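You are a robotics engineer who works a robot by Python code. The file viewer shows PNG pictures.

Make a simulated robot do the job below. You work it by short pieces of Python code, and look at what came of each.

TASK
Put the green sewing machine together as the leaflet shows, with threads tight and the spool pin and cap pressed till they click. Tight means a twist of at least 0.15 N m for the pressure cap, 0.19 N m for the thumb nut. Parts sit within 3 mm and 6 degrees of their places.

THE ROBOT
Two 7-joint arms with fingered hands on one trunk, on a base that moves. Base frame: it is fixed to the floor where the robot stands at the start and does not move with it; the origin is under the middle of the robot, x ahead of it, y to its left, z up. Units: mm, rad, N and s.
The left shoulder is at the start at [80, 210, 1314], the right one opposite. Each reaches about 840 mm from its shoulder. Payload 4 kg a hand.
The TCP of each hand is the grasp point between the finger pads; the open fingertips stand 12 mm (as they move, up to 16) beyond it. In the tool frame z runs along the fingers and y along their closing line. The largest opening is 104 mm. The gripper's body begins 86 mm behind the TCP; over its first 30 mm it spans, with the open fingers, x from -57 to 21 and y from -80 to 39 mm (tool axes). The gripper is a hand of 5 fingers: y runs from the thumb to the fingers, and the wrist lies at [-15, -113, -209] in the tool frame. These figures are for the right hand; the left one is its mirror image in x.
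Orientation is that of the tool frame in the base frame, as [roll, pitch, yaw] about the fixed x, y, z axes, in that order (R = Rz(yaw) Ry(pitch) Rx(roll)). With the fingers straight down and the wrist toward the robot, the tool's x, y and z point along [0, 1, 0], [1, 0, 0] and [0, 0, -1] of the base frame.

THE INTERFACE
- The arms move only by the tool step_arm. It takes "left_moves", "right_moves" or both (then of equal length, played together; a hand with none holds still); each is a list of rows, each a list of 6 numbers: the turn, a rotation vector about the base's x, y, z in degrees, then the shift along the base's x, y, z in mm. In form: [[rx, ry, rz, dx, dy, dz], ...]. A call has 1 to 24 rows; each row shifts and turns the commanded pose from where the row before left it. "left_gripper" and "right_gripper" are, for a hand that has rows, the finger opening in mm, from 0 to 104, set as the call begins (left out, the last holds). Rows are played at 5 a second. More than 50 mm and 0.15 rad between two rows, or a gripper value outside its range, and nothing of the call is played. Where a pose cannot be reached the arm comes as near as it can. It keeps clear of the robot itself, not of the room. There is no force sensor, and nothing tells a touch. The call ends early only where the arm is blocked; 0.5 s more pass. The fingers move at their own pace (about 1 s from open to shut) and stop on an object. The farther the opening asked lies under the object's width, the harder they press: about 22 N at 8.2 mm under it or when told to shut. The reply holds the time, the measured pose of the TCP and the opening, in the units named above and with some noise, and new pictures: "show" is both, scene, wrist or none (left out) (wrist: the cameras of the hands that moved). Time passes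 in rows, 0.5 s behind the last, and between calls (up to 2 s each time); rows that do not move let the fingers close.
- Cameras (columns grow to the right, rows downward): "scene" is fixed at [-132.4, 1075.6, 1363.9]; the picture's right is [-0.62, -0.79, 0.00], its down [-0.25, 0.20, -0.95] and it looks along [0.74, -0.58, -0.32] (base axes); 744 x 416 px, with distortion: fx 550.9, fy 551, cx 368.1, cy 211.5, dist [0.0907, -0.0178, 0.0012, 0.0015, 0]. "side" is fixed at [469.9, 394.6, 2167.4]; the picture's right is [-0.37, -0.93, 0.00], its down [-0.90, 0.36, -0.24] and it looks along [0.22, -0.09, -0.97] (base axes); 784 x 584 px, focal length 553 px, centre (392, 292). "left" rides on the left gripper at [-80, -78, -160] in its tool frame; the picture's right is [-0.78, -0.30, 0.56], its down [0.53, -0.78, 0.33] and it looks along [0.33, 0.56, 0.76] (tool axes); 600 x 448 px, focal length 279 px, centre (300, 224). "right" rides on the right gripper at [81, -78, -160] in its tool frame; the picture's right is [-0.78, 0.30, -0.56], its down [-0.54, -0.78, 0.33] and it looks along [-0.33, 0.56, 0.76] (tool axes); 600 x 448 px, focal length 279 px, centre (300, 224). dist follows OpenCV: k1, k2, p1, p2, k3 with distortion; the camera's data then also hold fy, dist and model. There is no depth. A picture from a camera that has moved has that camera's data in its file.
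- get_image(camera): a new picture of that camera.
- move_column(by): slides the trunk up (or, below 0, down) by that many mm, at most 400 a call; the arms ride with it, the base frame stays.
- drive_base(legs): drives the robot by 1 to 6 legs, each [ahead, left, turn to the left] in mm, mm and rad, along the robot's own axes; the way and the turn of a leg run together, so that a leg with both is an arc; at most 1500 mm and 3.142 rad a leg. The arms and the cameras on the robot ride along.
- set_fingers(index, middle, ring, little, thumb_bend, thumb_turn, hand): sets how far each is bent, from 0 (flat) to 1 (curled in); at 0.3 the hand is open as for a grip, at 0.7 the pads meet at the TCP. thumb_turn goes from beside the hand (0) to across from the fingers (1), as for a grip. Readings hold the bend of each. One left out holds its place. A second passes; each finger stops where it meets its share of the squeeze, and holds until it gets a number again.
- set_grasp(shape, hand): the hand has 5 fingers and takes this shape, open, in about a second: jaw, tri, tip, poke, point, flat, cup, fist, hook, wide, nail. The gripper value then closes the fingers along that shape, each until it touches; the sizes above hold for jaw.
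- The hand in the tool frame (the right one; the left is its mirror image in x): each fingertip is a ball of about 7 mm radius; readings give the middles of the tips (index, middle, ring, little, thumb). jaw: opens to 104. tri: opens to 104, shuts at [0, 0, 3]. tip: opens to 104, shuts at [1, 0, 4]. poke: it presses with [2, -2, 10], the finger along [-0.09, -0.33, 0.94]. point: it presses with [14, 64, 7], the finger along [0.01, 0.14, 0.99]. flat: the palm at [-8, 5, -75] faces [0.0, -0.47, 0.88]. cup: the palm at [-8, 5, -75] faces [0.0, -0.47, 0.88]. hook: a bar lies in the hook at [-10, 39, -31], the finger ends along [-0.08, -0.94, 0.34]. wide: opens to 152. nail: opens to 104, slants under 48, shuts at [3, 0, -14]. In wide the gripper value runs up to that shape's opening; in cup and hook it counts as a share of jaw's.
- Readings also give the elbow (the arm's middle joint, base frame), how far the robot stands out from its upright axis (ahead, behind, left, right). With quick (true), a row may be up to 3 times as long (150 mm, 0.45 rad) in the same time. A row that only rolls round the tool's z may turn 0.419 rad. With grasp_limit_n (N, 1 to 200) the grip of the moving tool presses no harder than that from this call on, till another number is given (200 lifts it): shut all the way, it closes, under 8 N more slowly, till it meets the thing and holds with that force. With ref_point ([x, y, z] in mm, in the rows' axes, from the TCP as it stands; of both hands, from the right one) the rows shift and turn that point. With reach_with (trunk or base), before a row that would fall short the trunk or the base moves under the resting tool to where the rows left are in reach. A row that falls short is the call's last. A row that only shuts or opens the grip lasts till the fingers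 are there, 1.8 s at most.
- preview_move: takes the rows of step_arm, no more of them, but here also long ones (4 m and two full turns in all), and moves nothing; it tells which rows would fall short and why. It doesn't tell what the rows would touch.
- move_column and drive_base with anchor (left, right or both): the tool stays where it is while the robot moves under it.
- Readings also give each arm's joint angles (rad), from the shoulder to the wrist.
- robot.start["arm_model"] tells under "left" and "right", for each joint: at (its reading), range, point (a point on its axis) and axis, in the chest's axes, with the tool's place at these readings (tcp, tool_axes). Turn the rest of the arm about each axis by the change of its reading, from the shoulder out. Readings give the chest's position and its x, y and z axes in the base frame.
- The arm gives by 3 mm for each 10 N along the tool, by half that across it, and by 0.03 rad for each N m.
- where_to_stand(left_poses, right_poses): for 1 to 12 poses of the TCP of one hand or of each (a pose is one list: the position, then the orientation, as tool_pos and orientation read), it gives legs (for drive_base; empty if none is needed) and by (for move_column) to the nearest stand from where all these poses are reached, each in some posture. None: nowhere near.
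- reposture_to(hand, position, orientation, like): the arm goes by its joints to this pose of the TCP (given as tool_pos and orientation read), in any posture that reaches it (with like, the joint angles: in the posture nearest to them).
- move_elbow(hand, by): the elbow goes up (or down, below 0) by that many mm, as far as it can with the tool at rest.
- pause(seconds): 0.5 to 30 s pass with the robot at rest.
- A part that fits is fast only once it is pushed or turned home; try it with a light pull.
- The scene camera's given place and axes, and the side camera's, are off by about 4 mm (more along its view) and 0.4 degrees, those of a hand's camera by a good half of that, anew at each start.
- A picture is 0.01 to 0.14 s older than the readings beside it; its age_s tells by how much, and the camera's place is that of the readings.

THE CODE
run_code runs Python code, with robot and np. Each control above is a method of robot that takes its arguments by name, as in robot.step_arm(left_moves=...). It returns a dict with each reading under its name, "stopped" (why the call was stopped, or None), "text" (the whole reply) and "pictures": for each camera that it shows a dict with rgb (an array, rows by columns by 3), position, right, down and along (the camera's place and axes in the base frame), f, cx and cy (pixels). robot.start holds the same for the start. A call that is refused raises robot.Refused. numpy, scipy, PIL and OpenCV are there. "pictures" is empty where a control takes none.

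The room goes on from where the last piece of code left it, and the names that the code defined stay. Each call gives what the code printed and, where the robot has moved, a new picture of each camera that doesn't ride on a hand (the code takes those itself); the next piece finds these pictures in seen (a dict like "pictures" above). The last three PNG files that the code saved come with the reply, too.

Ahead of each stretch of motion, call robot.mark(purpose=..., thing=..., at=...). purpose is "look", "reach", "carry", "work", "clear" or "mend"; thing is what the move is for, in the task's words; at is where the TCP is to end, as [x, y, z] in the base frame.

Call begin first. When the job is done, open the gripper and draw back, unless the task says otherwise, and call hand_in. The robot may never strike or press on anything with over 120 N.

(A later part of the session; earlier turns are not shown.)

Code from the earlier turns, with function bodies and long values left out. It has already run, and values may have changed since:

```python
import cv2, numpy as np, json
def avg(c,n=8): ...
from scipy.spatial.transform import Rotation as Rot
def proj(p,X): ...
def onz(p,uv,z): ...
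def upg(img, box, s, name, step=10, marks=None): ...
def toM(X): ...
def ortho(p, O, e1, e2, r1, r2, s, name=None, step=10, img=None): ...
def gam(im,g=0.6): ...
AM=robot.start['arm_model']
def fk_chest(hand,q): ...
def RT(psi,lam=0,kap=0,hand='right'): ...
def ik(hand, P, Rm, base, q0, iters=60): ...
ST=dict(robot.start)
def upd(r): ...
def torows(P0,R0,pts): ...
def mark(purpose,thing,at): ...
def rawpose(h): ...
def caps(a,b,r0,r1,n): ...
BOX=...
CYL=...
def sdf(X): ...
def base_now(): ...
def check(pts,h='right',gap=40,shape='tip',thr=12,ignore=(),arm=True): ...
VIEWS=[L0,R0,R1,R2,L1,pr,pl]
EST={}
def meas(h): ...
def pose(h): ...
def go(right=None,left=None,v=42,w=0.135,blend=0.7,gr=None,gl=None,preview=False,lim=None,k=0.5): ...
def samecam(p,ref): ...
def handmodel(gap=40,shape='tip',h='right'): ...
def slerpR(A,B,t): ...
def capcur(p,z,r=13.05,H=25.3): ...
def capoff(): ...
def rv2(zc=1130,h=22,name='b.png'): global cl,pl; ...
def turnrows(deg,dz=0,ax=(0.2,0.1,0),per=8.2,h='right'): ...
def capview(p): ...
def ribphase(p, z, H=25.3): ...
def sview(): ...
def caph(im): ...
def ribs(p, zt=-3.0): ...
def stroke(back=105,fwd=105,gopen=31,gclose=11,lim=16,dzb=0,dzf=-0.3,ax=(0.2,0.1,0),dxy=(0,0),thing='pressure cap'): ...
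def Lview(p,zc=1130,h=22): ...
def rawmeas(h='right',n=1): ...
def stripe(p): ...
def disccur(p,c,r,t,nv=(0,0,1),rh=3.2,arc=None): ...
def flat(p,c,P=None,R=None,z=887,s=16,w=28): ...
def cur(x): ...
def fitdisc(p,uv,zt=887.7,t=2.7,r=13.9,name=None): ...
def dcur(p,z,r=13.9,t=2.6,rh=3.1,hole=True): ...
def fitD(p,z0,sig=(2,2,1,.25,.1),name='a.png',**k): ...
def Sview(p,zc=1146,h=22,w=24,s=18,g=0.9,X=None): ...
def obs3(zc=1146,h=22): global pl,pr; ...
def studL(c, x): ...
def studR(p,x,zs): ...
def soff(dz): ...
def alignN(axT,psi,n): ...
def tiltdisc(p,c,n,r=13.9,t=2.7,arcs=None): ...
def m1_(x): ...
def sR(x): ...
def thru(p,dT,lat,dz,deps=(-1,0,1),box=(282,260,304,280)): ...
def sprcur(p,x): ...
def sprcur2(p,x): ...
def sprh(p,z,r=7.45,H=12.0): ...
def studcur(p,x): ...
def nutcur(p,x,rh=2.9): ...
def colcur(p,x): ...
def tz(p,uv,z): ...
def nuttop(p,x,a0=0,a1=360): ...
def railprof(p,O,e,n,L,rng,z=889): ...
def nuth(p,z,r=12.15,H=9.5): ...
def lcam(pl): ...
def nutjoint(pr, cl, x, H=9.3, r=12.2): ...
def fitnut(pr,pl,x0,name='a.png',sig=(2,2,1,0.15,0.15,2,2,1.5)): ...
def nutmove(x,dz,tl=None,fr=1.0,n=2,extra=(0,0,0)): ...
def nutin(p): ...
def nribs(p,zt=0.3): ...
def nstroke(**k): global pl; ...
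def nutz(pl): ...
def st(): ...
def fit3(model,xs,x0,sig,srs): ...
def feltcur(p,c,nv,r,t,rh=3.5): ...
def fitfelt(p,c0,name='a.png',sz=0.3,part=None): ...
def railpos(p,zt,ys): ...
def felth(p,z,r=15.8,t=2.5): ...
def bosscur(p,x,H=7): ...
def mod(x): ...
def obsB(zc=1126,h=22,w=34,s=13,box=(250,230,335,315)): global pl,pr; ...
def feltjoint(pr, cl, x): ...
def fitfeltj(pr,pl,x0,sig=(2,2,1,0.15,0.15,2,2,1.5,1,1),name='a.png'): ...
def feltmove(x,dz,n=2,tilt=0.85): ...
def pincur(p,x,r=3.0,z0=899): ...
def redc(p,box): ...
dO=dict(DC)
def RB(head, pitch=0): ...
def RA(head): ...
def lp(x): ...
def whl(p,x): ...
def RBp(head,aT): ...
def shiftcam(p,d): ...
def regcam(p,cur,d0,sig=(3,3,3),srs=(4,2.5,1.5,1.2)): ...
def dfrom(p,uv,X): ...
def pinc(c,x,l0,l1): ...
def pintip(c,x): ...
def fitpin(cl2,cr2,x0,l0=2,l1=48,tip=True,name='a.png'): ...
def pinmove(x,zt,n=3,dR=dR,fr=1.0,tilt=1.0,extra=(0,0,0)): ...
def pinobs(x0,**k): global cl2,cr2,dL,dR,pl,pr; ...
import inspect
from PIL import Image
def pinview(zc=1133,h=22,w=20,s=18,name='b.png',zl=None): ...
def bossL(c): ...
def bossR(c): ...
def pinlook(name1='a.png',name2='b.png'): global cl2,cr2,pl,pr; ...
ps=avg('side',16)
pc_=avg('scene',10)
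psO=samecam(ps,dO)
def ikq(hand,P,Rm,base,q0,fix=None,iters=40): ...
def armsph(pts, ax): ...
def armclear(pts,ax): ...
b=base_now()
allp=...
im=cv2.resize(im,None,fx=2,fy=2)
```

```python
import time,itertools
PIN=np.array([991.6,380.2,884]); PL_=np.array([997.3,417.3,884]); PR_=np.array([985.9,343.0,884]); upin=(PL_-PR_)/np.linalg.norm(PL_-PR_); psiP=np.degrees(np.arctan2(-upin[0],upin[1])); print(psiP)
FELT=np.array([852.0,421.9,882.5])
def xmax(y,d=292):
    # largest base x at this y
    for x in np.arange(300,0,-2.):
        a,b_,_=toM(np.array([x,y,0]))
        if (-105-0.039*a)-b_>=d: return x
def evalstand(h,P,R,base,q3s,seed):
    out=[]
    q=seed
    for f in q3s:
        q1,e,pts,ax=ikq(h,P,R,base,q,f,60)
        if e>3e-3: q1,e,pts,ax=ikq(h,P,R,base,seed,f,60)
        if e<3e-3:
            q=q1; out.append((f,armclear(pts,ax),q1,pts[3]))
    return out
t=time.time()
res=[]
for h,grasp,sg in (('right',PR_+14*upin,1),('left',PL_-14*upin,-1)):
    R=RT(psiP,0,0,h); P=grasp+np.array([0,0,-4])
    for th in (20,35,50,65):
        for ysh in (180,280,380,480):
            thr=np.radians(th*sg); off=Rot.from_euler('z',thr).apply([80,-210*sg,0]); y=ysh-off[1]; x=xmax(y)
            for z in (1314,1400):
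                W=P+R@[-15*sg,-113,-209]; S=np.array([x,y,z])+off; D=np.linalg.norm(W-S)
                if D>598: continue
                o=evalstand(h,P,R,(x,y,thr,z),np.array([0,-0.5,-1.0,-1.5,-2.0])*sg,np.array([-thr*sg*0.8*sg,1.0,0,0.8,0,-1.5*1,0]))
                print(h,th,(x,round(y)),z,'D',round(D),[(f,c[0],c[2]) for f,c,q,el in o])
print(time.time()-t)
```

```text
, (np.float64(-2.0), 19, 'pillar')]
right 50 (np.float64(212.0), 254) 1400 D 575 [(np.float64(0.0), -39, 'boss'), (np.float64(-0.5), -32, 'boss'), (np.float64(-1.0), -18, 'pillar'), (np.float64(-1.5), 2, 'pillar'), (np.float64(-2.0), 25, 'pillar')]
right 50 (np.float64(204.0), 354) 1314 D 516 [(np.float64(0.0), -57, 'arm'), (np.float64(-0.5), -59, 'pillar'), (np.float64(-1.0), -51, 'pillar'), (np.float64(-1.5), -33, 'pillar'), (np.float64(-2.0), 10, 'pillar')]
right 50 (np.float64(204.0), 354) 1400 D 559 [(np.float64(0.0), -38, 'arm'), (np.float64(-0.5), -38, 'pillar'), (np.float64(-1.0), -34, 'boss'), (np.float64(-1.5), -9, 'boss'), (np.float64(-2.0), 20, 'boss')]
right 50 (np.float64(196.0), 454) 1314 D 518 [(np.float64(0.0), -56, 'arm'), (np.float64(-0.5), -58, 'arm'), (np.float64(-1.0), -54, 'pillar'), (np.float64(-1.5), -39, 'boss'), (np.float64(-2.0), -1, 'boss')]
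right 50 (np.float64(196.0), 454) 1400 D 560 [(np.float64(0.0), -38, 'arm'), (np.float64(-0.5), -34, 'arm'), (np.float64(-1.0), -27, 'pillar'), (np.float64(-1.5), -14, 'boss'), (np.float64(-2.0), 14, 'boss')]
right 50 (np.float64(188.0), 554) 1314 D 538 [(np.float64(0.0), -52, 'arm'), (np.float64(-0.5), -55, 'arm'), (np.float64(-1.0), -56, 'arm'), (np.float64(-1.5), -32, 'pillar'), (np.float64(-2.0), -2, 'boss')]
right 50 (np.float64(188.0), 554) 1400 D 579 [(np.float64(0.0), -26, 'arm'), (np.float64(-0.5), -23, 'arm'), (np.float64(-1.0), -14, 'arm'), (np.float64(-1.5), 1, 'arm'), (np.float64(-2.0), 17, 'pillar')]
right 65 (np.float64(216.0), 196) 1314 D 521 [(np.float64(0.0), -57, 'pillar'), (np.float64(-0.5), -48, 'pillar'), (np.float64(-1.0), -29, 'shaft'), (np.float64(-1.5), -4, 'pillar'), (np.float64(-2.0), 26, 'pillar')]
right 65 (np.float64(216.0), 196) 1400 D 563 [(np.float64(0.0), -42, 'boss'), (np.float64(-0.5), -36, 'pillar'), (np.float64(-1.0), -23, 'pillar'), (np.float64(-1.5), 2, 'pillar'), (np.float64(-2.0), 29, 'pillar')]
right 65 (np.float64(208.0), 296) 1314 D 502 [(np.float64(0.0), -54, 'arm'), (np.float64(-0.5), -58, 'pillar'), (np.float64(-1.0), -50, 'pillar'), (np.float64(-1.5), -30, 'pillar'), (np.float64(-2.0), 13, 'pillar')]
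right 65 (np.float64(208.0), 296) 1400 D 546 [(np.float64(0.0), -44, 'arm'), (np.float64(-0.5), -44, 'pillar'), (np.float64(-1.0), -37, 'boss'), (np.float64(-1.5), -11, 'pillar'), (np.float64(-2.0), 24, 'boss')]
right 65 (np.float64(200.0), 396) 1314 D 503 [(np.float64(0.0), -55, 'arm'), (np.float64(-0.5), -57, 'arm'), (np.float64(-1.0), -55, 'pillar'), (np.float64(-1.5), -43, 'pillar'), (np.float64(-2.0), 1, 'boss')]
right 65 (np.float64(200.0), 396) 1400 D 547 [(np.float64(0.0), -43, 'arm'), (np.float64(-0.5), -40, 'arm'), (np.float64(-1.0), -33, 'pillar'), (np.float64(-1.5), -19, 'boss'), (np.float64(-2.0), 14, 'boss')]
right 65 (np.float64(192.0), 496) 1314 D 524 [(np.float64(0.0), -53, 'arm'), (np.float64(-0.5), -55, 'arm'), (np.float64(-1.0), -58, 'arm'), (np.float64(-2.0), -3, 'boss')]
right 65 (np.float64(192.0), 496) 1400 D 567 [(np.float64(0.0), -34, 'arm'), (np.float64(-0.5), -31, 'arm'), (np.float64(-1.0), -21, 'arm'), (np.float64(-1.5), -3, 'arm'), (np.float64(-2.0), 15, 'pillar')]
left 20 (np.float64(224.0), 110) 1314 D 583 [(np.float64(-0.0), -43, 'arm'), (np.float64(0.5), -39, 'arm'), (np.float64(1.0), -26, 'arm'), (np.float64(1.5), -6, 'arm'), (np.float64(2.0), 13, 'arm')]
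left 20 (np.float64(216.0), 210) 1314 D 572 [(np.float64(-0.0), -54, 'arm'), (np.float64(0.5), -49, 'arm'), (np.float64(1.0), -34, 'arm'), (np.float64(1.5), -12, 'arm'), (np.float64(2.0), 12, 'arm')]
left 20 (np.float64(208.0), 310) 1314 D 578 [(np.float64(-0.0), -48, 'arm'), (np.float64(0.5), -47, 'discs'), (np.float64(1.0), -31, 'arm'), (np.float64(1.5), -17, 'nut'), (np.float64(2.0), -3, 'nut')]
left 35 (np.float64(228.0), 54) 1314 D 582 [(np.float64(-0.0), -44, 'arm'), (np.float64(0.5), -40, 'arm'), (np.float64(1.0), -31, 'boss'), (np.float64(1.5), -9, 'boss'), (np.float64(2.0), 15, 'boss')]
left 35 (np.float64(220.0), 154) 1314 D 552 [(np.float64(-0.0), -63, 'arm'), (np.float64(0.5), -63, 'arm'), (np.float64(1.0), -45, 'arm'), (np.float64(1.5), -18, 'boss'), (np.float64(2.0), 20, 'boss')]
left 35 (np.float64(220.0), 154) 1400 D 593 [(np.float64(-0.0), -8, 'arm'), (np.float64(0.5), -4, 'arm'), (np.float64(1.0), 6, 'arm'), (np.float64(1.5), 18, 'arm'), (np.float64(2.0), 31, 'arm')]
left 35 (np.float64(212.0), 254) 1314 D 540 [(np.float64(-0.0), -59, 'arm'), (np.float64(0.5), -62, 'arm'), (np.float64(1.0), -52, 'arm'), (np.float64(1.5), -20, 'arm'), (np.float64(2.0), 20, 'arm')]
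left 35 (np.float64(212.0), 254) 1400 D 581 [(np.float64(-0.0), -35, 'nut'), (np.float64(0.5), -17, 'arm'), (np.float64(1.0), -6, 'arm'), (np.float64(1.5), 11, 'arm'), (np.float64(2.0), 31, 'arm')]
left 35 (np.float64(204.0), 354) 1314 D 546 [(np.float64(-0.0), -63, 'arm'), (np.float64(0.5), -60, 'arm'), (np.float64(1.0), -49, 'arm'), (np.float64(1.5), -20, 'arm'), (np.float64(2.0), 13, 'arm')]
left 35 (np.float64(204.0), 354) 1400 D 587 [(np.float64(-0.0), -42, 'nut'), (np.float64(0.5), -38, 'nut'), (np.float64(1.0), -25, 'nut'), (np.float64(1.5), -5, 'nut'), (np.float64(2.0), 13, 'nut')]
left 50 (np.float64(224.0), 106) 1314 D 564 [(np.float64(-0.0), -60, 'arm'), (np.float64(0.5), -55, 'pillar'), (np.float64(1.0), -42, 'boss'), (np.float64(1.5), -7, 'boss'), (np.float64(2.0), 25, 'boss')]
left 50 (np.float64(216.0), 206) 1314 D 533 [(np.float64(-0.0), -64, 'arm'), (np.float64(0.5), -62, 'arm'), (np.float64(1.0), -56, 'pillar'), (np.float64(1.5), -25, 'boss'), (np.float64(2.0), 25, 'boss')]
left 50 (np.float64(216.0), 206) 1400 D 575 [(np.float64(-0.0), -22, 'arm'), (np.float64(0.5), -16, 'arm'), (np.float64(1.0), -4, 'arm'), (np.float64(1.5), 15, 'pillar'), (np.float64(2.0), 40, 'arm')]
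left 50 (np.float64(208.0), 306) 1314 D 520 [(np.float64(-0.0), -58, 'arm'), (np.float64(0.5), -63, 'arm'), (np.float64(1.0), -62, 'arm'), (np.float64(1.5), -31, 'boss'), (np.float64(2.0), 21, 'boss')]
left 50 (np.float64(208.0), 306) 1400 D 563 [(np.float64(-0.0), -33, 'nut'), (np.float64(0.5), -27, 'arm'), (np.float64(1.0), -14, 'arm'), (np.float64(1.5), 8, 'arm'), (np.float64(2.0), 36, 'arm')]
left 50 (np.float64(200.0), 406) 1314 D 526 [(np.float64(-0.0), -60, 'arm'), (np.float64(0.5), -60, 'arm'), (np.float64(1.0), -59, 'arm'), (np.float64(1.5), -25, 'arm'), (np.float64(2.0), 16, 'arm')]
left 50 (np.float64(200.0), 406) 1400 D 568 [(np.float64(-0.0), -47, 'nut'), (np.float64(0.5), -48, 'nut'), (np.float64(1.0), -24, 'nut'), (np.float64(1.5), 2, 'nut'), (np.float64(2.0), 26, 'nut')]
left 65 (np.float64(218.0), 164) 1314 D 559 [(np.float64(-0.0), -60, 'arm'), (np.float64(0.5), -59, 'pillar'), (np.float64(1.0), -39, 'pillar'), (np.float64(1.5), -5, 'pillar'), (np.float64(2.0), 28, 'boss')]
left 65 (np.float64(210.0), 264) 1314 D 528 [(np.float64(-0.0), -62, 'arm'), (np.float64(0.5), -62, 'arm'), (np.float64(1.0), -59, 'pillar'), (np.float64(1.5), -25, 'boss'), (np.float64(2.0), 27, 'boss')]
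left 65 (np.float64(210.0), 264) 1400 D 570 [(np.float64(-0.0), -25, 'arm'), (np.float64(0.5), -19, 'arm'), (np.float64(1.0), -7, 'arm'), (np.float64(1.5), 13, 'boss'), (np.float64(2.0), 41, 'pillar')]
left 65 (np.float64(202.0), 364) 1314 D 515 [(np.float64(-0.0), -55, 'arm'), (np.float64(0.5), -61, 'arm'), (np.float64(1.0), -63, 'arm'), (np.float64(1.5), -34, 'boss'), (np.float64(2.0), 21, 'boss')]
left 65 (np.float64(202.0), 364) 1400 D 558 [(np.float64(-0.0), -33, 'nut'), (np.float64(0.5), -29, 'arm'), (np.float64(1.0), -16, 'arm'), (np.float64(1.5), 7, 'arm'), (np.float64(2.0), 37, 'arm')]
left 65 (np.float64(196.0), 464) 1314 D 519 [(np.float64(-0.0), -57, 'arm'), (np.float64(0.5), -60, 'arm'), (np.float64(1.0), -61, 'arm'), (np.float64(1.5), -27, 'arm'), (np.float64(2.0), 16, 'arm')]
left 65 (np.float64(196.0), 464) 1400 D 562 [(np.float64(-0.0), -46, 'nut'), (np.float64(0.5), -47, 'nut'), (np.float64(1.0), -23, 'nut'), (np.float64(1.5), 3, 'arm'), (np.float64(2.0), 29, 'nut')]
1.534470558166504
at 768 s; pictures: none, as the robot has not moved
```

```python
from scipy.optimize import minimize
def solve(h,P,R,base,q3,seed):
    q,e,pts,ax=ikq(h,P,R,base,seed,q3,80)
    rg=np.array(AM[h]['range']); mg=np.minimum(q-rg[:,0],rg[:,1]-q).min()
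    return q,e,pts,ax,mg
def armclear(pts,ax,ig=()):
    best=(1e9,'','')
    for k,v in armsph(pts,ax).items():
        for ob,d in sdf(v[:,:3]).items():
            m=(d-v[:,3]).min()
            if m<best[0] and ob not in ig: best=(round(float(m),1),k,ob)
    return best
for h,grasp,sg in (('right',PR_+14*upin,1),('left',PL_-14*upin,-1)):
  for q3 in (1.5,2.0,2.3):
    L=[]
    for kap,lam in ((0,0),(-8,0),(0,10),(0,-10)):
      R=RT(psiP,lam,kap,h); P=grasp+np.array([0,0,-4]); best=None
      for th in (30,45,60,75):
        for ysh in (60,140,220,300,380,460):
            thr=np.radians(th*sg); off=Rot.from_euler('z',thr).apply([80,-210*sg,0]); y=ysh-off[1]; x=xmax(y)
            W=P+R@[-15*sg,-113,-209]; dh=np.hypot(*(W-np.array([x,y,0])-off)[:2])
            if dh>580: continue
            z=min(1460,W[2]+np.sqrt(580**2-dh**2))
            q,e,pts,ax,mg=solve(h,P,R,(x,y,thr,z),-q3*sg,np.array([-thr*0.8,1.0,0,0.8,0,-1.5,0]))
            if e<3e-3:
                c=armclear(pts,ax,('press',))
                if best is None or c[0]>best[0][0]: best=(c,th,int(x),int(y),int(z),np.round(q,2).tolist(),pts[3].round().tolist())
      print(h,q3,kap,lam,best)
```

```text
right 1.5 0 0 ((9.6, 'fore', 'boss'), 60, 212, 255, 1440, [1.0, 0.89, -1.5, 0.41, 0.44, -0.6, 1.26], [667.0, 212.0, 1250.0])
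right 1.5 -8 0 ((-8.1, 'fore', 'pillar'), 75, 222, 117, 1425, [1.06, 0.88, -1.5, 0.41, 0.17, -0.71, 1.62], [674.0, 178.0, 1234.0])
right 1.5 0 10 ((15.6, 'fore', 'arm'), 60, 198, 415, 1441, [1.27, 0.88, -1.5, 0.41, 0.41, -0.56, 0.96], [641.0, 309.0, 1250.0])
right 1.5 0 -10 ((13.9, 'fore', 'pillar'), 60, 224, 95, 1380, [0.73, 1.0, -1.5, 0.41, 0.56, -0.67, 1.46], [692.0, 121.0, 1218.0])
right 2.0 0 0 ((29.1, 'fore', 'pillar'), 60, 212, 255, 1440, [0.98, 0.99, -2.0, 0.41, 0.82, -0.53, 1.42], [690.0, 220.0, 1283.0])
right 2.0 -8 0 ((4.6, 'fore', 'pillar'), 60, 212, 255, 1452, [0.96, 0.92, -2.0, 0.41, 0.41, -0.54, 1.79], [679.0, 223.0, 1278.0])
right 2.0 0 10 ((35.4, 'fore', 'pillar'), 60, 198, 415, 1441, [1.25, 0.99, -2.0, 0.41, 0.78, -0.5, 1.13], [666.0, 311.0, 1283.0])
right 2.0 0 -10 ((16.7, 'fore', 'pillar'), 45, 220, 151, 1348, [0.46, 1.17, -2.0, 0.41, 1.07, -0.63, 1.49], [696.0, 133.0, 1240.0])
right 2.3 0 0 ((38.7, 'fore', 'pillar'), 75, 216, 197, 1447, [1.2, 1.03, -2.3, 0.41, -2.1, 0.48, -1.62], [704.0, 236.0, 1305.0])
right 2.3 -8 0 ((14.4, 'fore', 'pillar'), 75, 216, 197, 1458, [1.18, 0.96, -2.3, 0.41, -2.54, 0.51, -1.21], [693.0, 239.0, 1299.0])
right 2.3 0 10 ((46.7, 'fore', 'arm'), 75, 204, 357, 1451, [1.47, 1.02, -2.3, 0.41, -2.17, 0.44, -1.88], [684.0, 323.0, 1306.0])
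right 2.3 0 -10 ((29.9, 'fore', 'pillar'), 75, 216, 197, 1459, [1.28, 0.99, -2.3, 0.41, -2.21, 0.28, -1.48], [698.0, 215.0, 1306.0])
left 1.5 0 0 ((23.0, 'fore', 'arm'), 60, 210, 264, 1423, [1.09, 0.92, 1.5, 0.41, -0.5, -0.61, -1.2], [672.0, 290.0, 1243.0])
left 1.5 -8 0 ((3.6, 'fore', 'arm'), 60, 204, 344, 1453, [0.92, 0.82, 1.5, 0.41, -0.08, -0.42, -1.45], [640.0, 331.0, 1248.0])
left 1.5 0 10 ((18.4, 'fore', 'arm'), 60, 204, 344, 1448, [0.83, 0.87, 1.5, 0.41, -0.78, -0.33, -0.84], [645.0, 311.0, 1254.0])
left 1.5 0 -10 ((18.1, 'fore', 'arm'), 60, 210, 264, 1393, [1.17, 0.98, 1.5, 0.41, -0.47, -0.81, -1.16], [681.0, 309.0, 1225.0])
left 2.0 0 0 ((43.4, 'fore', 'arm'), 60, 210, 264, 1423, [1.11, 1.03, 2.0, 0.41, -0.89, -0.54, -1.35], [694.0, 298.0, 1276.0])
left 2.0 -8 0 ((23.6, 'fore', 'arm'), 60, 210, 264, 1438, [1.13, 0.95, 2.0, 0.4, -0.48, -0.53, -1.73], [683.0, 301.0, 1273.0])
left 2.0 0 10 ((38.3, 'fore', 'arm'), 60, 204, 344, 1448, [0.86, 0.97, 2.0, 0.41, -1.09, -0.25, -1.06], [671.0, 313.0, 1287.0])
left 2.0 0 -10 ((23.6, 'j7', 'iron'), 45, 222, 128, 1323, [1.08, 1.22, 2.0, 0.41, -1.05, -0.9, -1.25], [705.0, 285.0, 1229.0])
left 2.3 0 0 ((49.5, 'j7', 'iron'), 45, 216, 208, 1408, [0.89, 1.11, 2.3, 0.41, -1.21, -0.5, -1.35], [697.0, 313.0, 1289.0])
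left 2.3 -8 0 ((31.4, 'fore', 'arm'), 60, 210, 264, 1438, [1.17, 1.01, 2.3, 0.4, -0.7, -0.49, -1.84], [693.0, 317.0, 1291.0])
left 2.3 0 10 ((47.8, 'fore', 'pillar'), 60, 210, 264, 1442, [1.08, 1.04, 2.3, 0.41, -1.12, -0.29, -1.49], [698.0, 292.0, 1303.0])
left 2.3 0 -10 ((23.6, 'j7', 'iron'), 30, 220, 158, 1328, [0.69, 1.26, 2.3, 0.41, -1.34, -0.74, -1.15], [683.0, 333.0, 1251.0])
at 768 s; pictures: none, as the robot has not moved
```

```python
def handclear(h,P,R,gap=40,shape='nail',ig=('table','table2')):
    best=(1e9,'','')
    for k,v in handmodel(gap,shape,h).items():
        X=P+v[:,:3]@R.T
        for ob,d in sdf(X).items():
            m=(d-v[:,3]).min()
            if m<best[0] and ob not in ig: best=(round(float(m),1),k,ob)
    return best
for h,sg,psis in (('right',1,(75,90,105,120,135)),('left',-1,(-130,-110,-90,100,120,140))):
  for psi in psis:
    R=RT(psi,0,0,h); P=FELT+np.array([0,0,-3]); print(h,psi,'hand',handclear(h,P,R))
    for q3 in (0.8,1.5,2.0):
      best=None
      for th in (0,15,30,45,60):
        for ysh in (-100,-20,60,140,220,300,380,460,540,620):
            thr=np.radians(th*sg); off=Rot.from_euler('z',thr).apply([80,-210*sg,0]); y=ysh-off[1]; x=xmax(y)
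            W=P+R@[-15*sg,-113,-209]; dh=np.hypot(*(W-np.array([x,y,0])-off)[:2])
            if dh>580: continue
            for z in {min(1460,W[2]+np.sqrt(580**2-dh**2)),min(1314,W[2]+np.sqrt(580**2-dh**2))}:
              for s7 in (-1.5,1.5):
                q,e,pts,ax,mg=solve(h,P,R,(x,y,thr,z),-q3*sg,np.array([-thr*0.8,1.0,0,0.8,0,-1.2,s7]))
                if e<3e-3:
                    c=armclear(pts,ax,('press',))
                    if best is None or c[0]>best[0][0]: best=(c,th,int(x),int(y),int(z),np.round(q,2).tolist())
                    break
      print('   ',q3,best)
```

```text
right 75 hand (1.8, 'camera', 'arm')
    0.8 ((0.2, 'fore', 'pillar'), 60, 230, 15, 1370, [0.51, 0.91, -0.8, 0.41, 1.09, -0.68, -0.73])
    1.5 ((16.1, 'fore', 'pillar'), 60, 230, 15, 1314, [0.71, 1.1, -1.5, 0.67, 1.48, -0.64, -0.42])
    2.0 ((21.3, 'fore', 'pillar'), 60, 224, 95, 1314, [0.96, 1.28, -2.0, 0.95, 1.86, -0.44, -0.44])
right 90 hand (7.6, 'camera', 'pillar')
    0.8 ((9.7, 'fore', 'shaft'), 60, 236, -64, 1131, [0.41, 1.35, -0.8, 0.41, 1.19, -1.14, -0.72])
    1.5 ((31.3, 'fore', 'pillar'), 60, 230, 15, 1314, [0.63, 1.14, -1.5, 0.46, 1.87, -0.76, -0.98])
    2.0 ((41.2, 'fore', 'pillar'), 60, 224, 95, 1314, [0.91, 1.28, -2.0, 0.79, 2.29, -0.61, -1.05])
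right 105 hand (26.7, 'camera', 'pillar')
    0.8 ((13.5, 'fore', 'pillar'), 60, 224, 95, 1349, [0.69, 0.95, -0.8, 0.41, 1.34, -1.09, -1.45])
    1.5 ((40.4, 'fore', 'pillar'), 60, 224, 95, 1314, [0.84, 1.12, -1.5, 0.57, 1.93, -0.97, -1.33])
    2.0 ((48.0, 'fore', 'pillar'), 60, 224, 95, 1314, [0.81, 1.26, -2.0, 0.57, 2.5, -0.86, -1.44])
right 120 hand (36.4, 'index', 'base')
    0.8 ((2.3, 'fore', 'shaft'), 60, 224, 95, 1279, [0.68, 1.09, -0.8, 0.41, 1.36, -1.35, -1.58])
    1.5 ((37.5, 'fore', 'pillar'), 60, 224, 95, 1279, [0.75, 1.21, -1.5, 0.41, 2.04, -1.21, -1.59])
    2.0 ((46.2, 'fore', 'pillar'), 60, 218, 175, 1314, [0.95, 1.26, -2.0, 0.57, 2.5, -1.1, -1.76])
right 135 hand (26.2, 'index', 'bed')
    0.8 ((-6.5, 'fore', 'pillar'), 60, 218, 175, 1284, [0.8, 1.08, -0.8, 0.4, 1.32, -1.56, -1.88])
    1.5 ((19.9, 'fore', 'pillar'), 60, 218, 175, 1284, [0.86, 1.2, -1.5, 0.4, 2.0, -1.43, -1.9])
    2.0 ((36.9, 'fore', 'pillar'), 60, 212, 255, 1333, [1.0, 1.21, -2.0, 0.4, 2.45, -1.35, -2.11])
left -130 hand (17.5, 'wrist', 'iron')
    0.8 ((-18.9, 'fore', 'nut'), 60, 204, 344, 1337, [1.12, 0.98, 0.8, 0.4, -0.37, -1.85, -2.64])
    1.5 ((11.6, 'j7', 'iron'), 60, 204, 344, 1337, [1.06, 1.1, 1.5, 0.4, -1.06, -1.76, -2.74])
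    2.0 ((11.6, 'j7', 'iron'), 45, 216, 208, 1266, [0.97, 1.34, 2.0, 0.4, -1.7, -1.81, -2.85])
left -110 hand (1.7, 'wrist', 'iron')
    0.8 ((-16.9, 'fore', 'arm'), 60, 210, 264, 1339, [1.33, 0.98, 0.8, 0.4, -0.3, -1.8, -2.51])
    1.5 ((-5.3, 'j7', 'iron'), 45, 216, 208, 1314, [0.99, 1.14, 1.5, 0.42, -0.99, -1.77, -2.6])
    2.0 ((-5.3, 'j7', 'iron'), 30, 220, 158, 1250, [0.75, 1.37, 2.0, 0.4, -1.54, -1.76, -2.56])
left -90 hand (-1.6, 'wrist', 'iron')
    0.8 ((-17.9, 'fore', 'pcap'), 60, 198, 424, 1450, [1.03, 0.75, 0.8, 0.4, 0.03, -1.34, -2.12])
    1.5 ((-10.1, 'j7', 'iron'), 45, 222, 128, 1297, [1.2, 1.18, 1.5, 0.4, -0.93, -1.73, -2.44])
    2.0 ((-10.0, 'j7', 'iron'), 30, 226, 78, 1227, [0.93, 1.41, 2.0, 0.4, -1.47, -1.73, -2.4])
left 100 hand (16.2, 'others', 'base')
    0.8 ((12.1, 'fore', 'shaft'), 60, 236, -55, 1352, [1.58, 0.95, 0.8, 0.4, -1.3, -0.93, 1.22])
    1.5 ((30.8, 'fore', 'pillar'), 60, 236, -55, 1314, [1.42, 1.12, 1.5, 0.58, -1.85, -0.83, 1.08])
    2.0 ((36.6, 'fore', 'pillar'), 60, 230, 24, 1314, [1.15, 1.28, 2.0, 0.88, -2.3, -0.66, 1.18])
left 120 hand (12.9, 'others', 'base')
    0.8 ((15.1, 'fore', 'pillar'), 60, 230, 24, 1360, [1.41, 0.94, 0.8, 0.4, -1.35, -1.22, 1.67])
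    1.5 ((43.2, 'fore', 'pillar'), 60, 230, 24, 1314, [1.24, 1.11, 1.5, 0.61, -1.93, -1.12, 1.53])
    2.0 ((51.0, 'fore', 'pillar'), 60, 230, 24, 1314, [1.27, 1.27, 2.0, 0.61, -2.5, -0.99, 1.64])
left 140 hand (14.5, 'others', 'base')
    0.8 ((0.1, 'fore', 'shaft'), 60, 230, 24, 1266, [1.43, 1.12, 0.8, 0.4, -1.34, -1.56, 1.83])
    1.5 ((38.5, 'fore', 'pillar'), 60, 230, 24, 1266, [1.37, 1.24, 1.5, 0.4, -2.02, -1.43, 1.85])
    2.0 ((49.0, 'fore', 'pillar'), 60, 224, 104, 1314, [1.18, 1.26, 2.0, 0.53, -2.45, -1.31, 2.02])
at 768 s; pictures: none, as the robot has not moved
```

```python
def scan(h,P,R,q3,ths,ys,Dm=583,zs=None,seed=None):
    sg=1 if h=='right' else -1; out=[]
    for th in ths:
        for y in ys:
            thr=np.radians(th*sg); off=Rot.from_euler('z',thr).apply([80,-210*sg,0]); x=xmax(y)
            W=P+R@[-15*sg,-113,-209]; dh=np.hypot(*(W-np.array([x,y,0])-off)[:2])
            if dh>Dm: continue
            zm=min(1455,W[2]+np.sqrt(Dm**2-dh**2))
            for z in ([zm] if zs is None else [z for z in zs if z<=zm]):
                q,e,pts,ax,mg=solve(h,P,R,(x,y,thr,z),-q3*sg,np.array(seed))
                if e<3e-3: out.append((armclear(pts,ax,('press',)),th,int(x),int(y),int(z),np.round(q,2).tolist()))
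    return sorted(out,key=lambda t:-t[0][0])
Pp=PR_+14*upin+np.array([0,0,-4])
for lam,kap,dpsi in ((0,0,0),(6,0,0),(0,3,0),(6,3,0),(0,0,-8),(6,3,-8)):
    for q3 in (1.6,2.0):
        print(lam,kap,dpsi,q3,scan('right',Pp,RT(psiP+dpsi,lam,kap),q3,(55,65),range(200,480,40),seed=[1,1,-2,0.5,0.8,-0.5,1.4])[0])
for psi in (105,112):
    R=RT(psi); P=FELT+np.array([0,0,-3]); print(handclear('right',P,R))
    for q3 in (1.2,1.6,2.0):
        print(psi,q3,scan('right',P,R,q3,(55,65),range(20,260,20),zs=(1314,1350,1390),seed=[0.8,1.1,-1.5,0.6,1.9,-1,-1.3])[:2])
```

```text
0 0 0 1.6 ((17.0, 'fore', 'boss'), 65, 216, 200, 1436, [0.98, 0.92, -1.6, 0.37, 0.53, -0.62, 1.34])
0 0 0 2.0 ((30.0, 'fore', 'pillar'), 65, 216, 200, 1436, [0.96, 1.0, -2.0, 0.37, 0.86, -0.57, 1.45])
6 0 0 1.6 ((20.7, 'fore', 'pillar'), 65, 200, 400, 1455, [1.39, 0.88, -1.6, 0.38, 0.54, -0.45, 0.95])
6 0 0 2.0 ((33.4, 'fore', 'pillar'), 65, 210, 280, 1449, [1.09, 0.97, -2.0, 0.37, 0.8, -0.57, 1.34])
0 3 0 1.6 ((23.1, 'fore', 'pillar'), 65, 216, 200, 1428, [0.99, 0.95, -1.6, 0.37, 0.66, -0.65, 1.23])
0 3 0 2.0 ((38.2, 'fore', 'pillar'), 65, 216, 200, 1428, [0.97, 1.02, -2.0, 0.37, 1.0, -0.59, 1.32])
6 3 0 1.6 ((25.9, 'fore', 'pillar'), 65, 206, 320, 1447, [1.21, 0.91, -1.6, 0.37, 0.61, -0.59, 1.04])
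6 3 0 2.0 ((41.2, 'fore', 'pillar'), 65, 206, 320, 1447, [1.18, 0.99, -2.0, 0.37, 0.94, -0.54, 1.14])
0 0 -8 1.6 ((18.9, 'fore', 'arm'), 65, 196, 440, 1449, [1.48, 0.89, -1.6, 0.37, 0.66, -0.41, 0.94])
0 0 -8 2.0 ((31.6, 'fore', 'pillar'), 65, 210, 280, 1453, [1.11, 0.96, -2.0, 0.37, 0.79, -0.56, 1.5])
6 3 -8 1.6 ((29.7, 'fore', 'pillar'), 65, 200, 400, 1441, [1.35, 0.92, -1.6, 0.37, 0.63, -0.59, 1.02])
6 3 -8 2.0 ((44.4, 'fore', 'pillar'), 65, 200, 400, 1441, [1.33, 1.0, -2.0, 0.37, 0.96, -0.54, 1.12])
(26.7, 'camera', 'pillar')
105 1.2 [((30.9, 'fore', 'shaft'), 65, 228, 40, 1314, [0.78, 1.08, -1.2, 0.44, 1.69, -1.02, -1.32]), ((28.0, 'fore', 'pillar'), 65, 226, 80, 1350, [0.86, 1.0, -1.2, 0.46, 1.67, -1.01, -1.41])]
105 1.6 [((44.4, 'fore', 'pillar'), 65, 226, 80, 1314, [0.96, 1.14, -1.6, 0.62, 2.0, -0.94, -1.32]), ((43.6, 'fore', 'pillar'), 65, 224, 100, 1314, [1.03, 1.13, -1.6, 0.68, 1.97, -0.95, -1.32])]
105 2.0 [((50.7, 'fore', 'pillar'), 65, 224, 100, 1314, [1.0, 1.27, -2.0, 0.68, 2.46, -0.83, -1.43]), ((50.5, 'fore', 'pillar'), 65, 226, 80, 1314, [0.93, 1.27, -2.0, 0.62, 2.48, -0.84, -1.43])]
(38.7, 'camera', 'pillar')
112 1.2 [((30.4, 'fore', 'pillar'), 65, 226, 60, 1314, [0.78, 1.09, -1.2, 0.38, 1.73, -1.12, -1.49]), ((27.7, 'fore', 'shaft'), 65, 226, 80, 1314, [0.87, 1.06, -1.2, 0.49, 1.68, -1.13, -1.46])]
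112 1.6 [((41.9, 'fore', 'pillar'), 65, 226, 80, 1314, [0.89, 1.16, -1.6, 0.49, 2.09, -1.04, -1.49]), ((41.7, 'fore', 'pillar'), 65, 224, 100, 1314, [0.97, 1.15, -1.6, 0.57, 2.05, -1.04, -1.49])]
112 2.0 [((50.9, 'fore', 'pillar'), 65, 222, 120, 1314, [1.01, 1.27, -2.0, 0.63, 2.49, -0.95, -1.59]), ((50.6, 'fore', 'pillar'), 65, 224, 100, 1314, [0.94, 1.26, -2.0, 0.57, 2.51, -0.96, -1.58])]
at 768 s; pictures: none, as the robot has not moved
```

```python
SA=(xmax(90,296),90,np.radians(62),1314); SB=(xmax(320,296),320,np.radians(62),1445); print(SA,SB)
def eqv(P,R,frm,to=None):
    to=to or base_now(); Rr=Rot.from_euler('z',to[2]-frm[2]).as_matrix()
    return np.array([to[0],to[1],to[3]])+Rr@(np.array(P)-np.array([frm[0],frm[1],frm[3]])),Rr@R
RF=RT(108); PF=FELT+np.array([0,0,-3])
Ph,Rh=eqv(PF+np.array([0,0,150]),RF,SA); print(Ph,eqv(PF,RF,SA)[0])
P0,R0=pose('right')
way=[(P0+np.array([0,-50,25]),slerpR(R0,Rh,0.1)),(np.array([745,30,1150]),slerpR(R0,Rh,0.65)),(Ph,Rh)]
pts=go(right=way,preview=True); check(pts,gap=42,shape='nail',thr=30)
pts=go(right=way+[eqv(PF,RF,SA)],preview=True)
# riding along: clearance of both arms
def ridecheck(poses,qs,b0,b1,n=12):
    out={}
    for t in np.linspace(0,1,n):
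        b=tuple(np.array(b0)*(1-t)+np.array(b1)*t)
        for h in poses:
            P,R=eqv(*poses[h],b0,b); q,e,pt,ax=ikq(h,P,R,b,qs[h],qs[h][2])
            for c in (armclear(pt,ax),handclear(h,P,R,100 if h=='left' else 42,'jaw' if h=='left' else 'nail',ig=())):
                k=(h,c[1],c[2])
                if c[0]<out.get(k,(60,))[0]: out[k]=(c[0],round(t,2))
    print(out)
for q3 in (-1.3,-1.9):
    q,e,pt,ax=ikq('right',Ph,Rh,base_now(),[0.8,1.1,-1.5,0.9,1.9,-1,-1.3],q3); print(q.round(2),e,pt[3].round())
    ridecheck({'right':(Ph,Rh),'left':rawpose('left')},{'right':q,'left':ST['left_joint angles']},base_now(),SA)
```

```text
(np.float64(220.0), 90, np.float64(1.0821041362364843), 1314) (np.float64(202.0), 320, np.float64(1.0821041362364843), 1445)
[ 766.86  -234.243 1029.5  ] [ 766.86  -234.243  879.5  ]
16 every row is in reach
right 
Traceback (most recent call last):
  File "code468", line 9, in <module>
    pts=go(right=way,preview=True); check(pts,gap=42,shape='nail',thr=30)
                                    ~~~~~^^^^^^^^^^^^^^^^^^^^^^^^^^^^^^^^
  File "code15", line 37, in check
    for i,(Pn,Rn) in enumerate(pts):
          ^^^^^^^
ValueError: too many values to unpack (expected 2)
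at 768 s; pictures: scene, side
```

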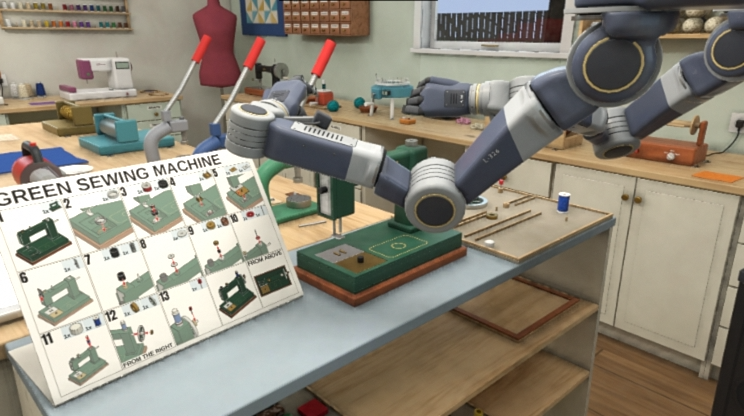

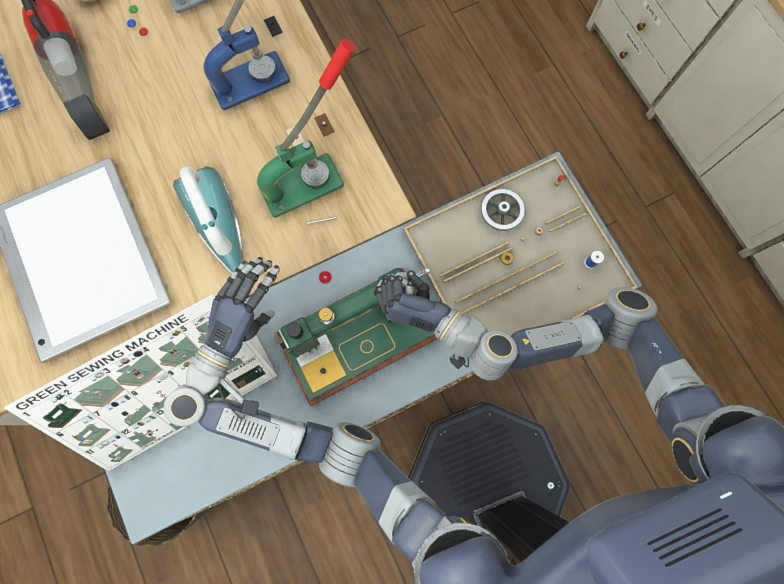

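```python
check(pts['right'],gap=42,shape='nail',thr=30)
_=go(right=way+[eqv(PF,RF,SA)],preview=True)
def ridecheck(poses,qs,b0,b1,n=12):
    out={}
    for t in np.linspace(0,1,n):
        b=tuple(np.array(b0)*(1-t)+np.array(b1)*t)
        for h in poses:
            P,R=eqv(*poses[h],b0,b); q,e,pt,ax=ikq(h,P,R,b,qs[h],qs[h][2])
            for c in (armclear(pt,ax),handclear(h,P,R,100 if h=='left' else 42,'jaw' if h=='left' else 'nail',ig=())):
                k=(h,c[1],c[2])
                if c[0]<out.get(k,(60,))[0]: out[k]=(c[0],round(float(t),2))
    print(out)
for q3 in (-1.3,-1.9):
    q,e,pt,ax=ikq('right',Ph,Rh,base_now(),[0.8,1.1,-1.5,0.9,1.9,-1,-1.3],q3); print(q.round(2),e,pt[3].round())
    ridecheck({'right':(Ph,Rh),'left':rawpose('left')},{'right':q,'left':ST['left_joint angles']},base_now(),SA)
r=robot.preview_move(right_moves=torows(*pose('right'),way+[eqv(PF,RF,SA)])); print(r['text'][:1500])
```

```text
clear 16 ikerr 0.0 {} [ 0.9   1.14 -0.88  0.85  1.35 -1.42 -1.08]
20 every row is in reach
right 
[ 0.99  1.29 -1.3   0.85  1.74 -1.24 -1.07] 0.00027747874476822035 [ 401. -293. 1227.]
{('left', 'thumb', 'head'): (25.0, 0.0)}
[ 0.98  1.56 -1.9   0.85  2.4  -1.01 -1.21] 2.8287457099017144e-05 [ 410. -303. 1317.]
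{('left', 'thumb', 'head'): (25.0, 0.0)}
every row is in reach
right fingertips at the last pose, as now bent (base frame): [[764.0, -229.0, 894.0], [770.0, -242.0, 939.0], [781.0, -255.0, 945.0], [789.0, -264.0, 951.0], [759.0, -239.0, 896.0]]
at 768 s; pictures: scene, side
```

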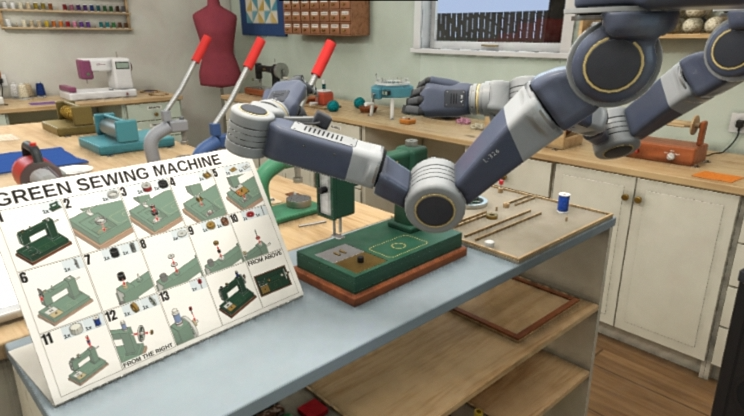

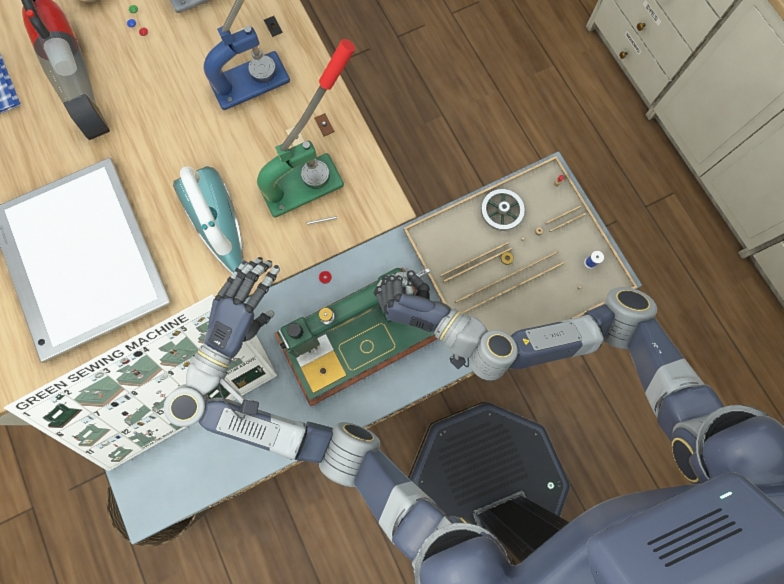

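```python
mark('mend','red felt',Ph)
r=go(right=way,gr=42)
print(ST['chest position'],ST['right_fingertips'])
```

```text
right n 16 at [ 766.9 -234.9 1030. ] err [ 0.  -0.6  0.5] [-0.03  0.04  0.2 ] gap 41.9 q [ 0.9   1.14 -0.86  0.86  1.34 -1.43 -1.08] elb [ 411. -262. 1177.]
[179.4, 167.7, 1312.3] [[0.8, 29.4, -13.4], [-8.4, -4.0, -47.6], [-24.5, -6.6, -56.3], [-36.3, -7.8, -62.7], [1.2, -28.7, -14.7]]
at 772 s; pictures: scene, side
```

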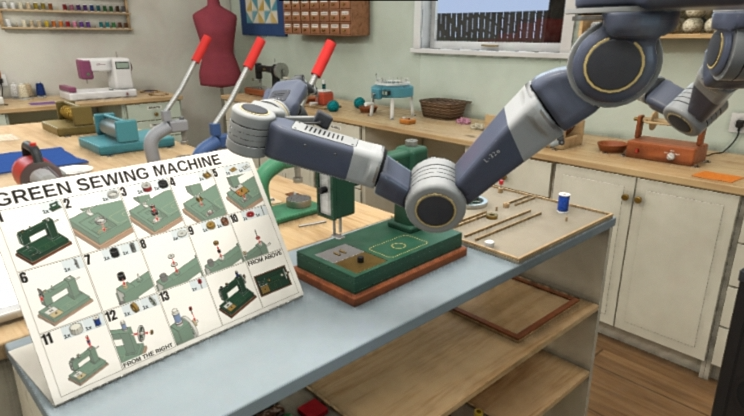

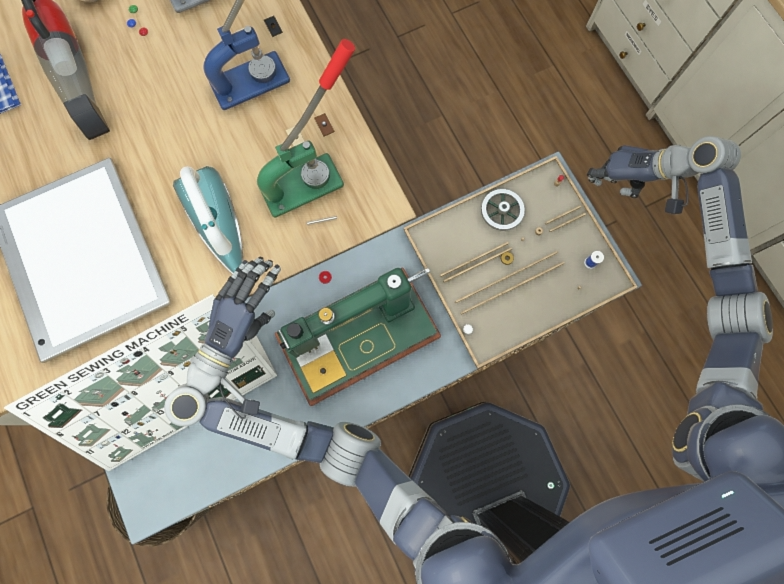

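```python
ps=avg('side',24); psO=samecam(ps,dO); psO['f']=dO['f']; psFree=psO
def simpath(h,pts,base,q,gap=42,shape='nail',ig=('table','table2'),v=True):
    ba=(1e9,); bh=(1e9,); we=0; mg=9
    rg=np.array(AM[h]['range'])
    for i,(P,R) in enumerate(pts):
        q,e,_=ik(h,P,R,base,q); we=max(we,e); _,_,pt,ax=ikq(h,P,R,base,q,None,1); mg=min(mg,np.minimum(q-rg[:,0],rg[:,1]-q).min())
        c=armclear(pt,ax); c2=handclear(h,P,R,gap,shape,ig)
        if c[0]<ba[0]: ba=c+(i,)
        if c2[0]<bh[0]: bh=c2+(i,)
    if v: print('arm',ba,'hand',bh,'ikerr',round(we,4),'margin',round(mg,2),'q',np.round(q,2),'elb',pt[3].round())
    return q
for q3 in (-1.6,-1.8,-2.0):
    q,e,pt,ax=ikq('right',Ph,Rh,base_now(),ST['right_joint angles'],q3); print(q.round(2),pt[3].round())
    simpath('right',[(PF+np.array([0,0,z]),RF) for z in np.linspace(150,0,16)],SA,q)
ortho(psO,np.array([852,421.9,883.5]),np.array([0,-1.,0]),np.array([1.,0,0]),(-30,30),(-30,30),12,'a.png')
ortho(psO,np.array([722.3,294.3,1125]),np.array([0,-1.,0]),np.array([1.,0,0]),(-30,30),(-30,30),12,'b.png')
```

```text
[ 1.    1.43 -1.6   0.85  2.06 -1.12 -1.11] [ 401. -305. 1271.]
arm (39.1, 'fore', 'pillar', 15) hand (31.7, 'camera', 'pillar', 8) ikerr 0.0 margin 0.47 q [ 0.85  1.15 -1.59  0.5   2.07 -1.   -1.43] elb [ 715.  107. 1193.]
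[ 0.99  1.52 -1.8   0.85  2.29 -1.04 -1.17] [ 406. -305. 1302.]
arm (43.1, 'fore', 'pillar', 15) hand (31.7, 'camera', 'pillar', 8) ikerr 0.0 margin 0.47 q [ 0.84  1.2  -1.79  0.5   2.29 -0.96 -1.47] elb [ 721.  111. 1211.]
[ 0.96  1.6  -2.    0.85  2.53 -0.98 -1.25] [ 414. -300. 1331.]
arm (46.3, 'fore', 'pillar', 15) hand (31.7, 'camera', 'pillar', 8) ikerr 0.0 margin 0.34 q [ 0.82  1.25 -1.99  0.5   2.52 -0.92 -1.52] elb [ 726.  119. 1229.]
at 772 s; pictures: a.png, b.png
```

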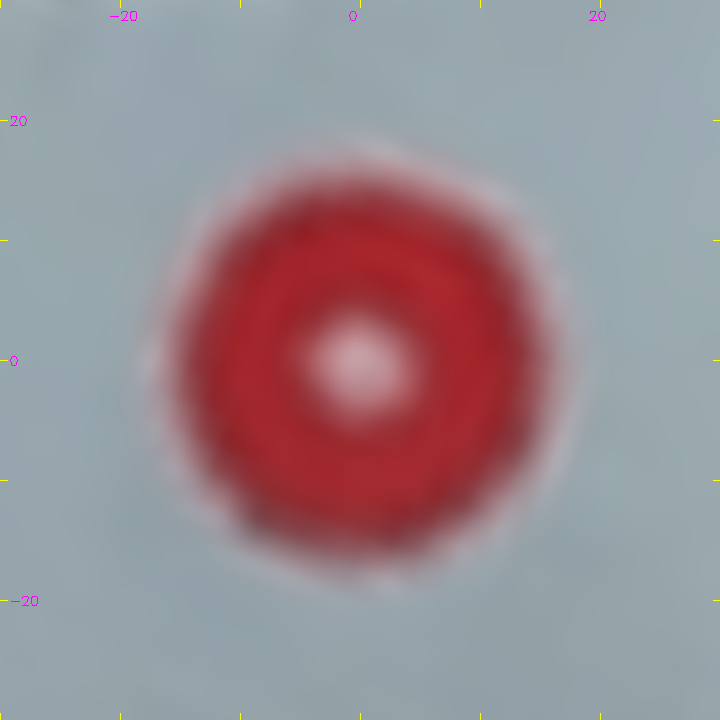

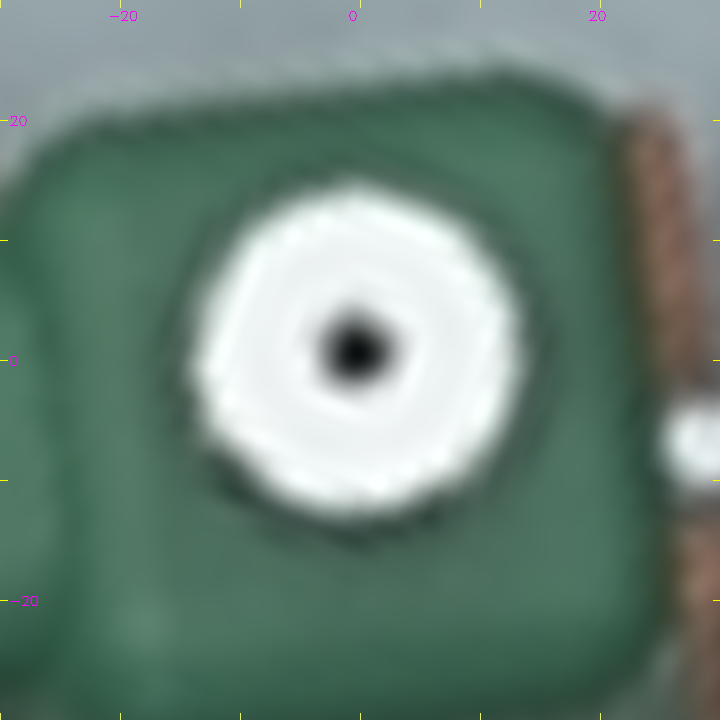

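```python
def legto(S):
    x,y,th,_=base_now(); d=Rot.from_euler('z',-th).apply([S[0]-x,S[1]-y,0])[:2]; t=S[2]-th
    if abs(t)>1e-3:
        V=np.array([[np.sin(t),-(1-np.cos(t))],[1-np.cos(t),np.sin(t)]])/t; d=np.linalg.solve(V,d)
    return [float(d[0]),float(d[1]),float(t)]
def resync(n=1):
    for h in ('left','right'): EST[h]=meas(h)
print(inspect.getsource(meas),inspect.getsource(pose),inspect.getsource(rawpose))
mark('mend','red felt',PF+np.array([0,0,150]))
r=upd(robot.move_elbow(hand='right',by=120)); print(np.round(ST['right_joint angles'],2),ST['right_elbow'],ST['right_tool_pos'])
if not r['stopped'] and ST['right_joint angles'][2]<-1.55:
    L=legto(SA); print(L); r=upd(robot.drive_base(legs=[L])); print(ST['robot x, y, heading'],ST['chest position'],ST['right_tool_pos'],ST['right_elbow'],np.round(ST['right_joint angles'],2))
    resync()
```

```text
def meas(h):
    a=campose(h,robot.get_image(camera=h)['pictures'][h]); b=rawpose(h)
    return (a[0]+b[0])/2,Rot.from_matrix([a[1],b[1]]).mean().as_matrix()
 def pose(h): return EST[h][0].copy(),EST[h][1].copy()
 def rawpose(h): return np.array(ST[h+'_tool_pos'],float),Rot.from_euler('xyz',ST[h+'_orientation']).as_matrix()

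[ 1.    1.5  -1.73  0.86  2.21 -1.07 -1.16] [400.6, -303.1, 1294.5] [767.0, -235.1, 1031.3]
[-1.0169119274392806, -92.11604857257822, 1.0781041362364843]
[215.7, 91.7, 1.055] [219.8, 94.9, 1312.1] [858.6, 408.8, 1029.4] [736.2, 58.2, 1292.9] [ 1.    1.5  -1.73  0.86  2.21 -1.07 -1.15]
at 777 s; pictures: scene, side
```

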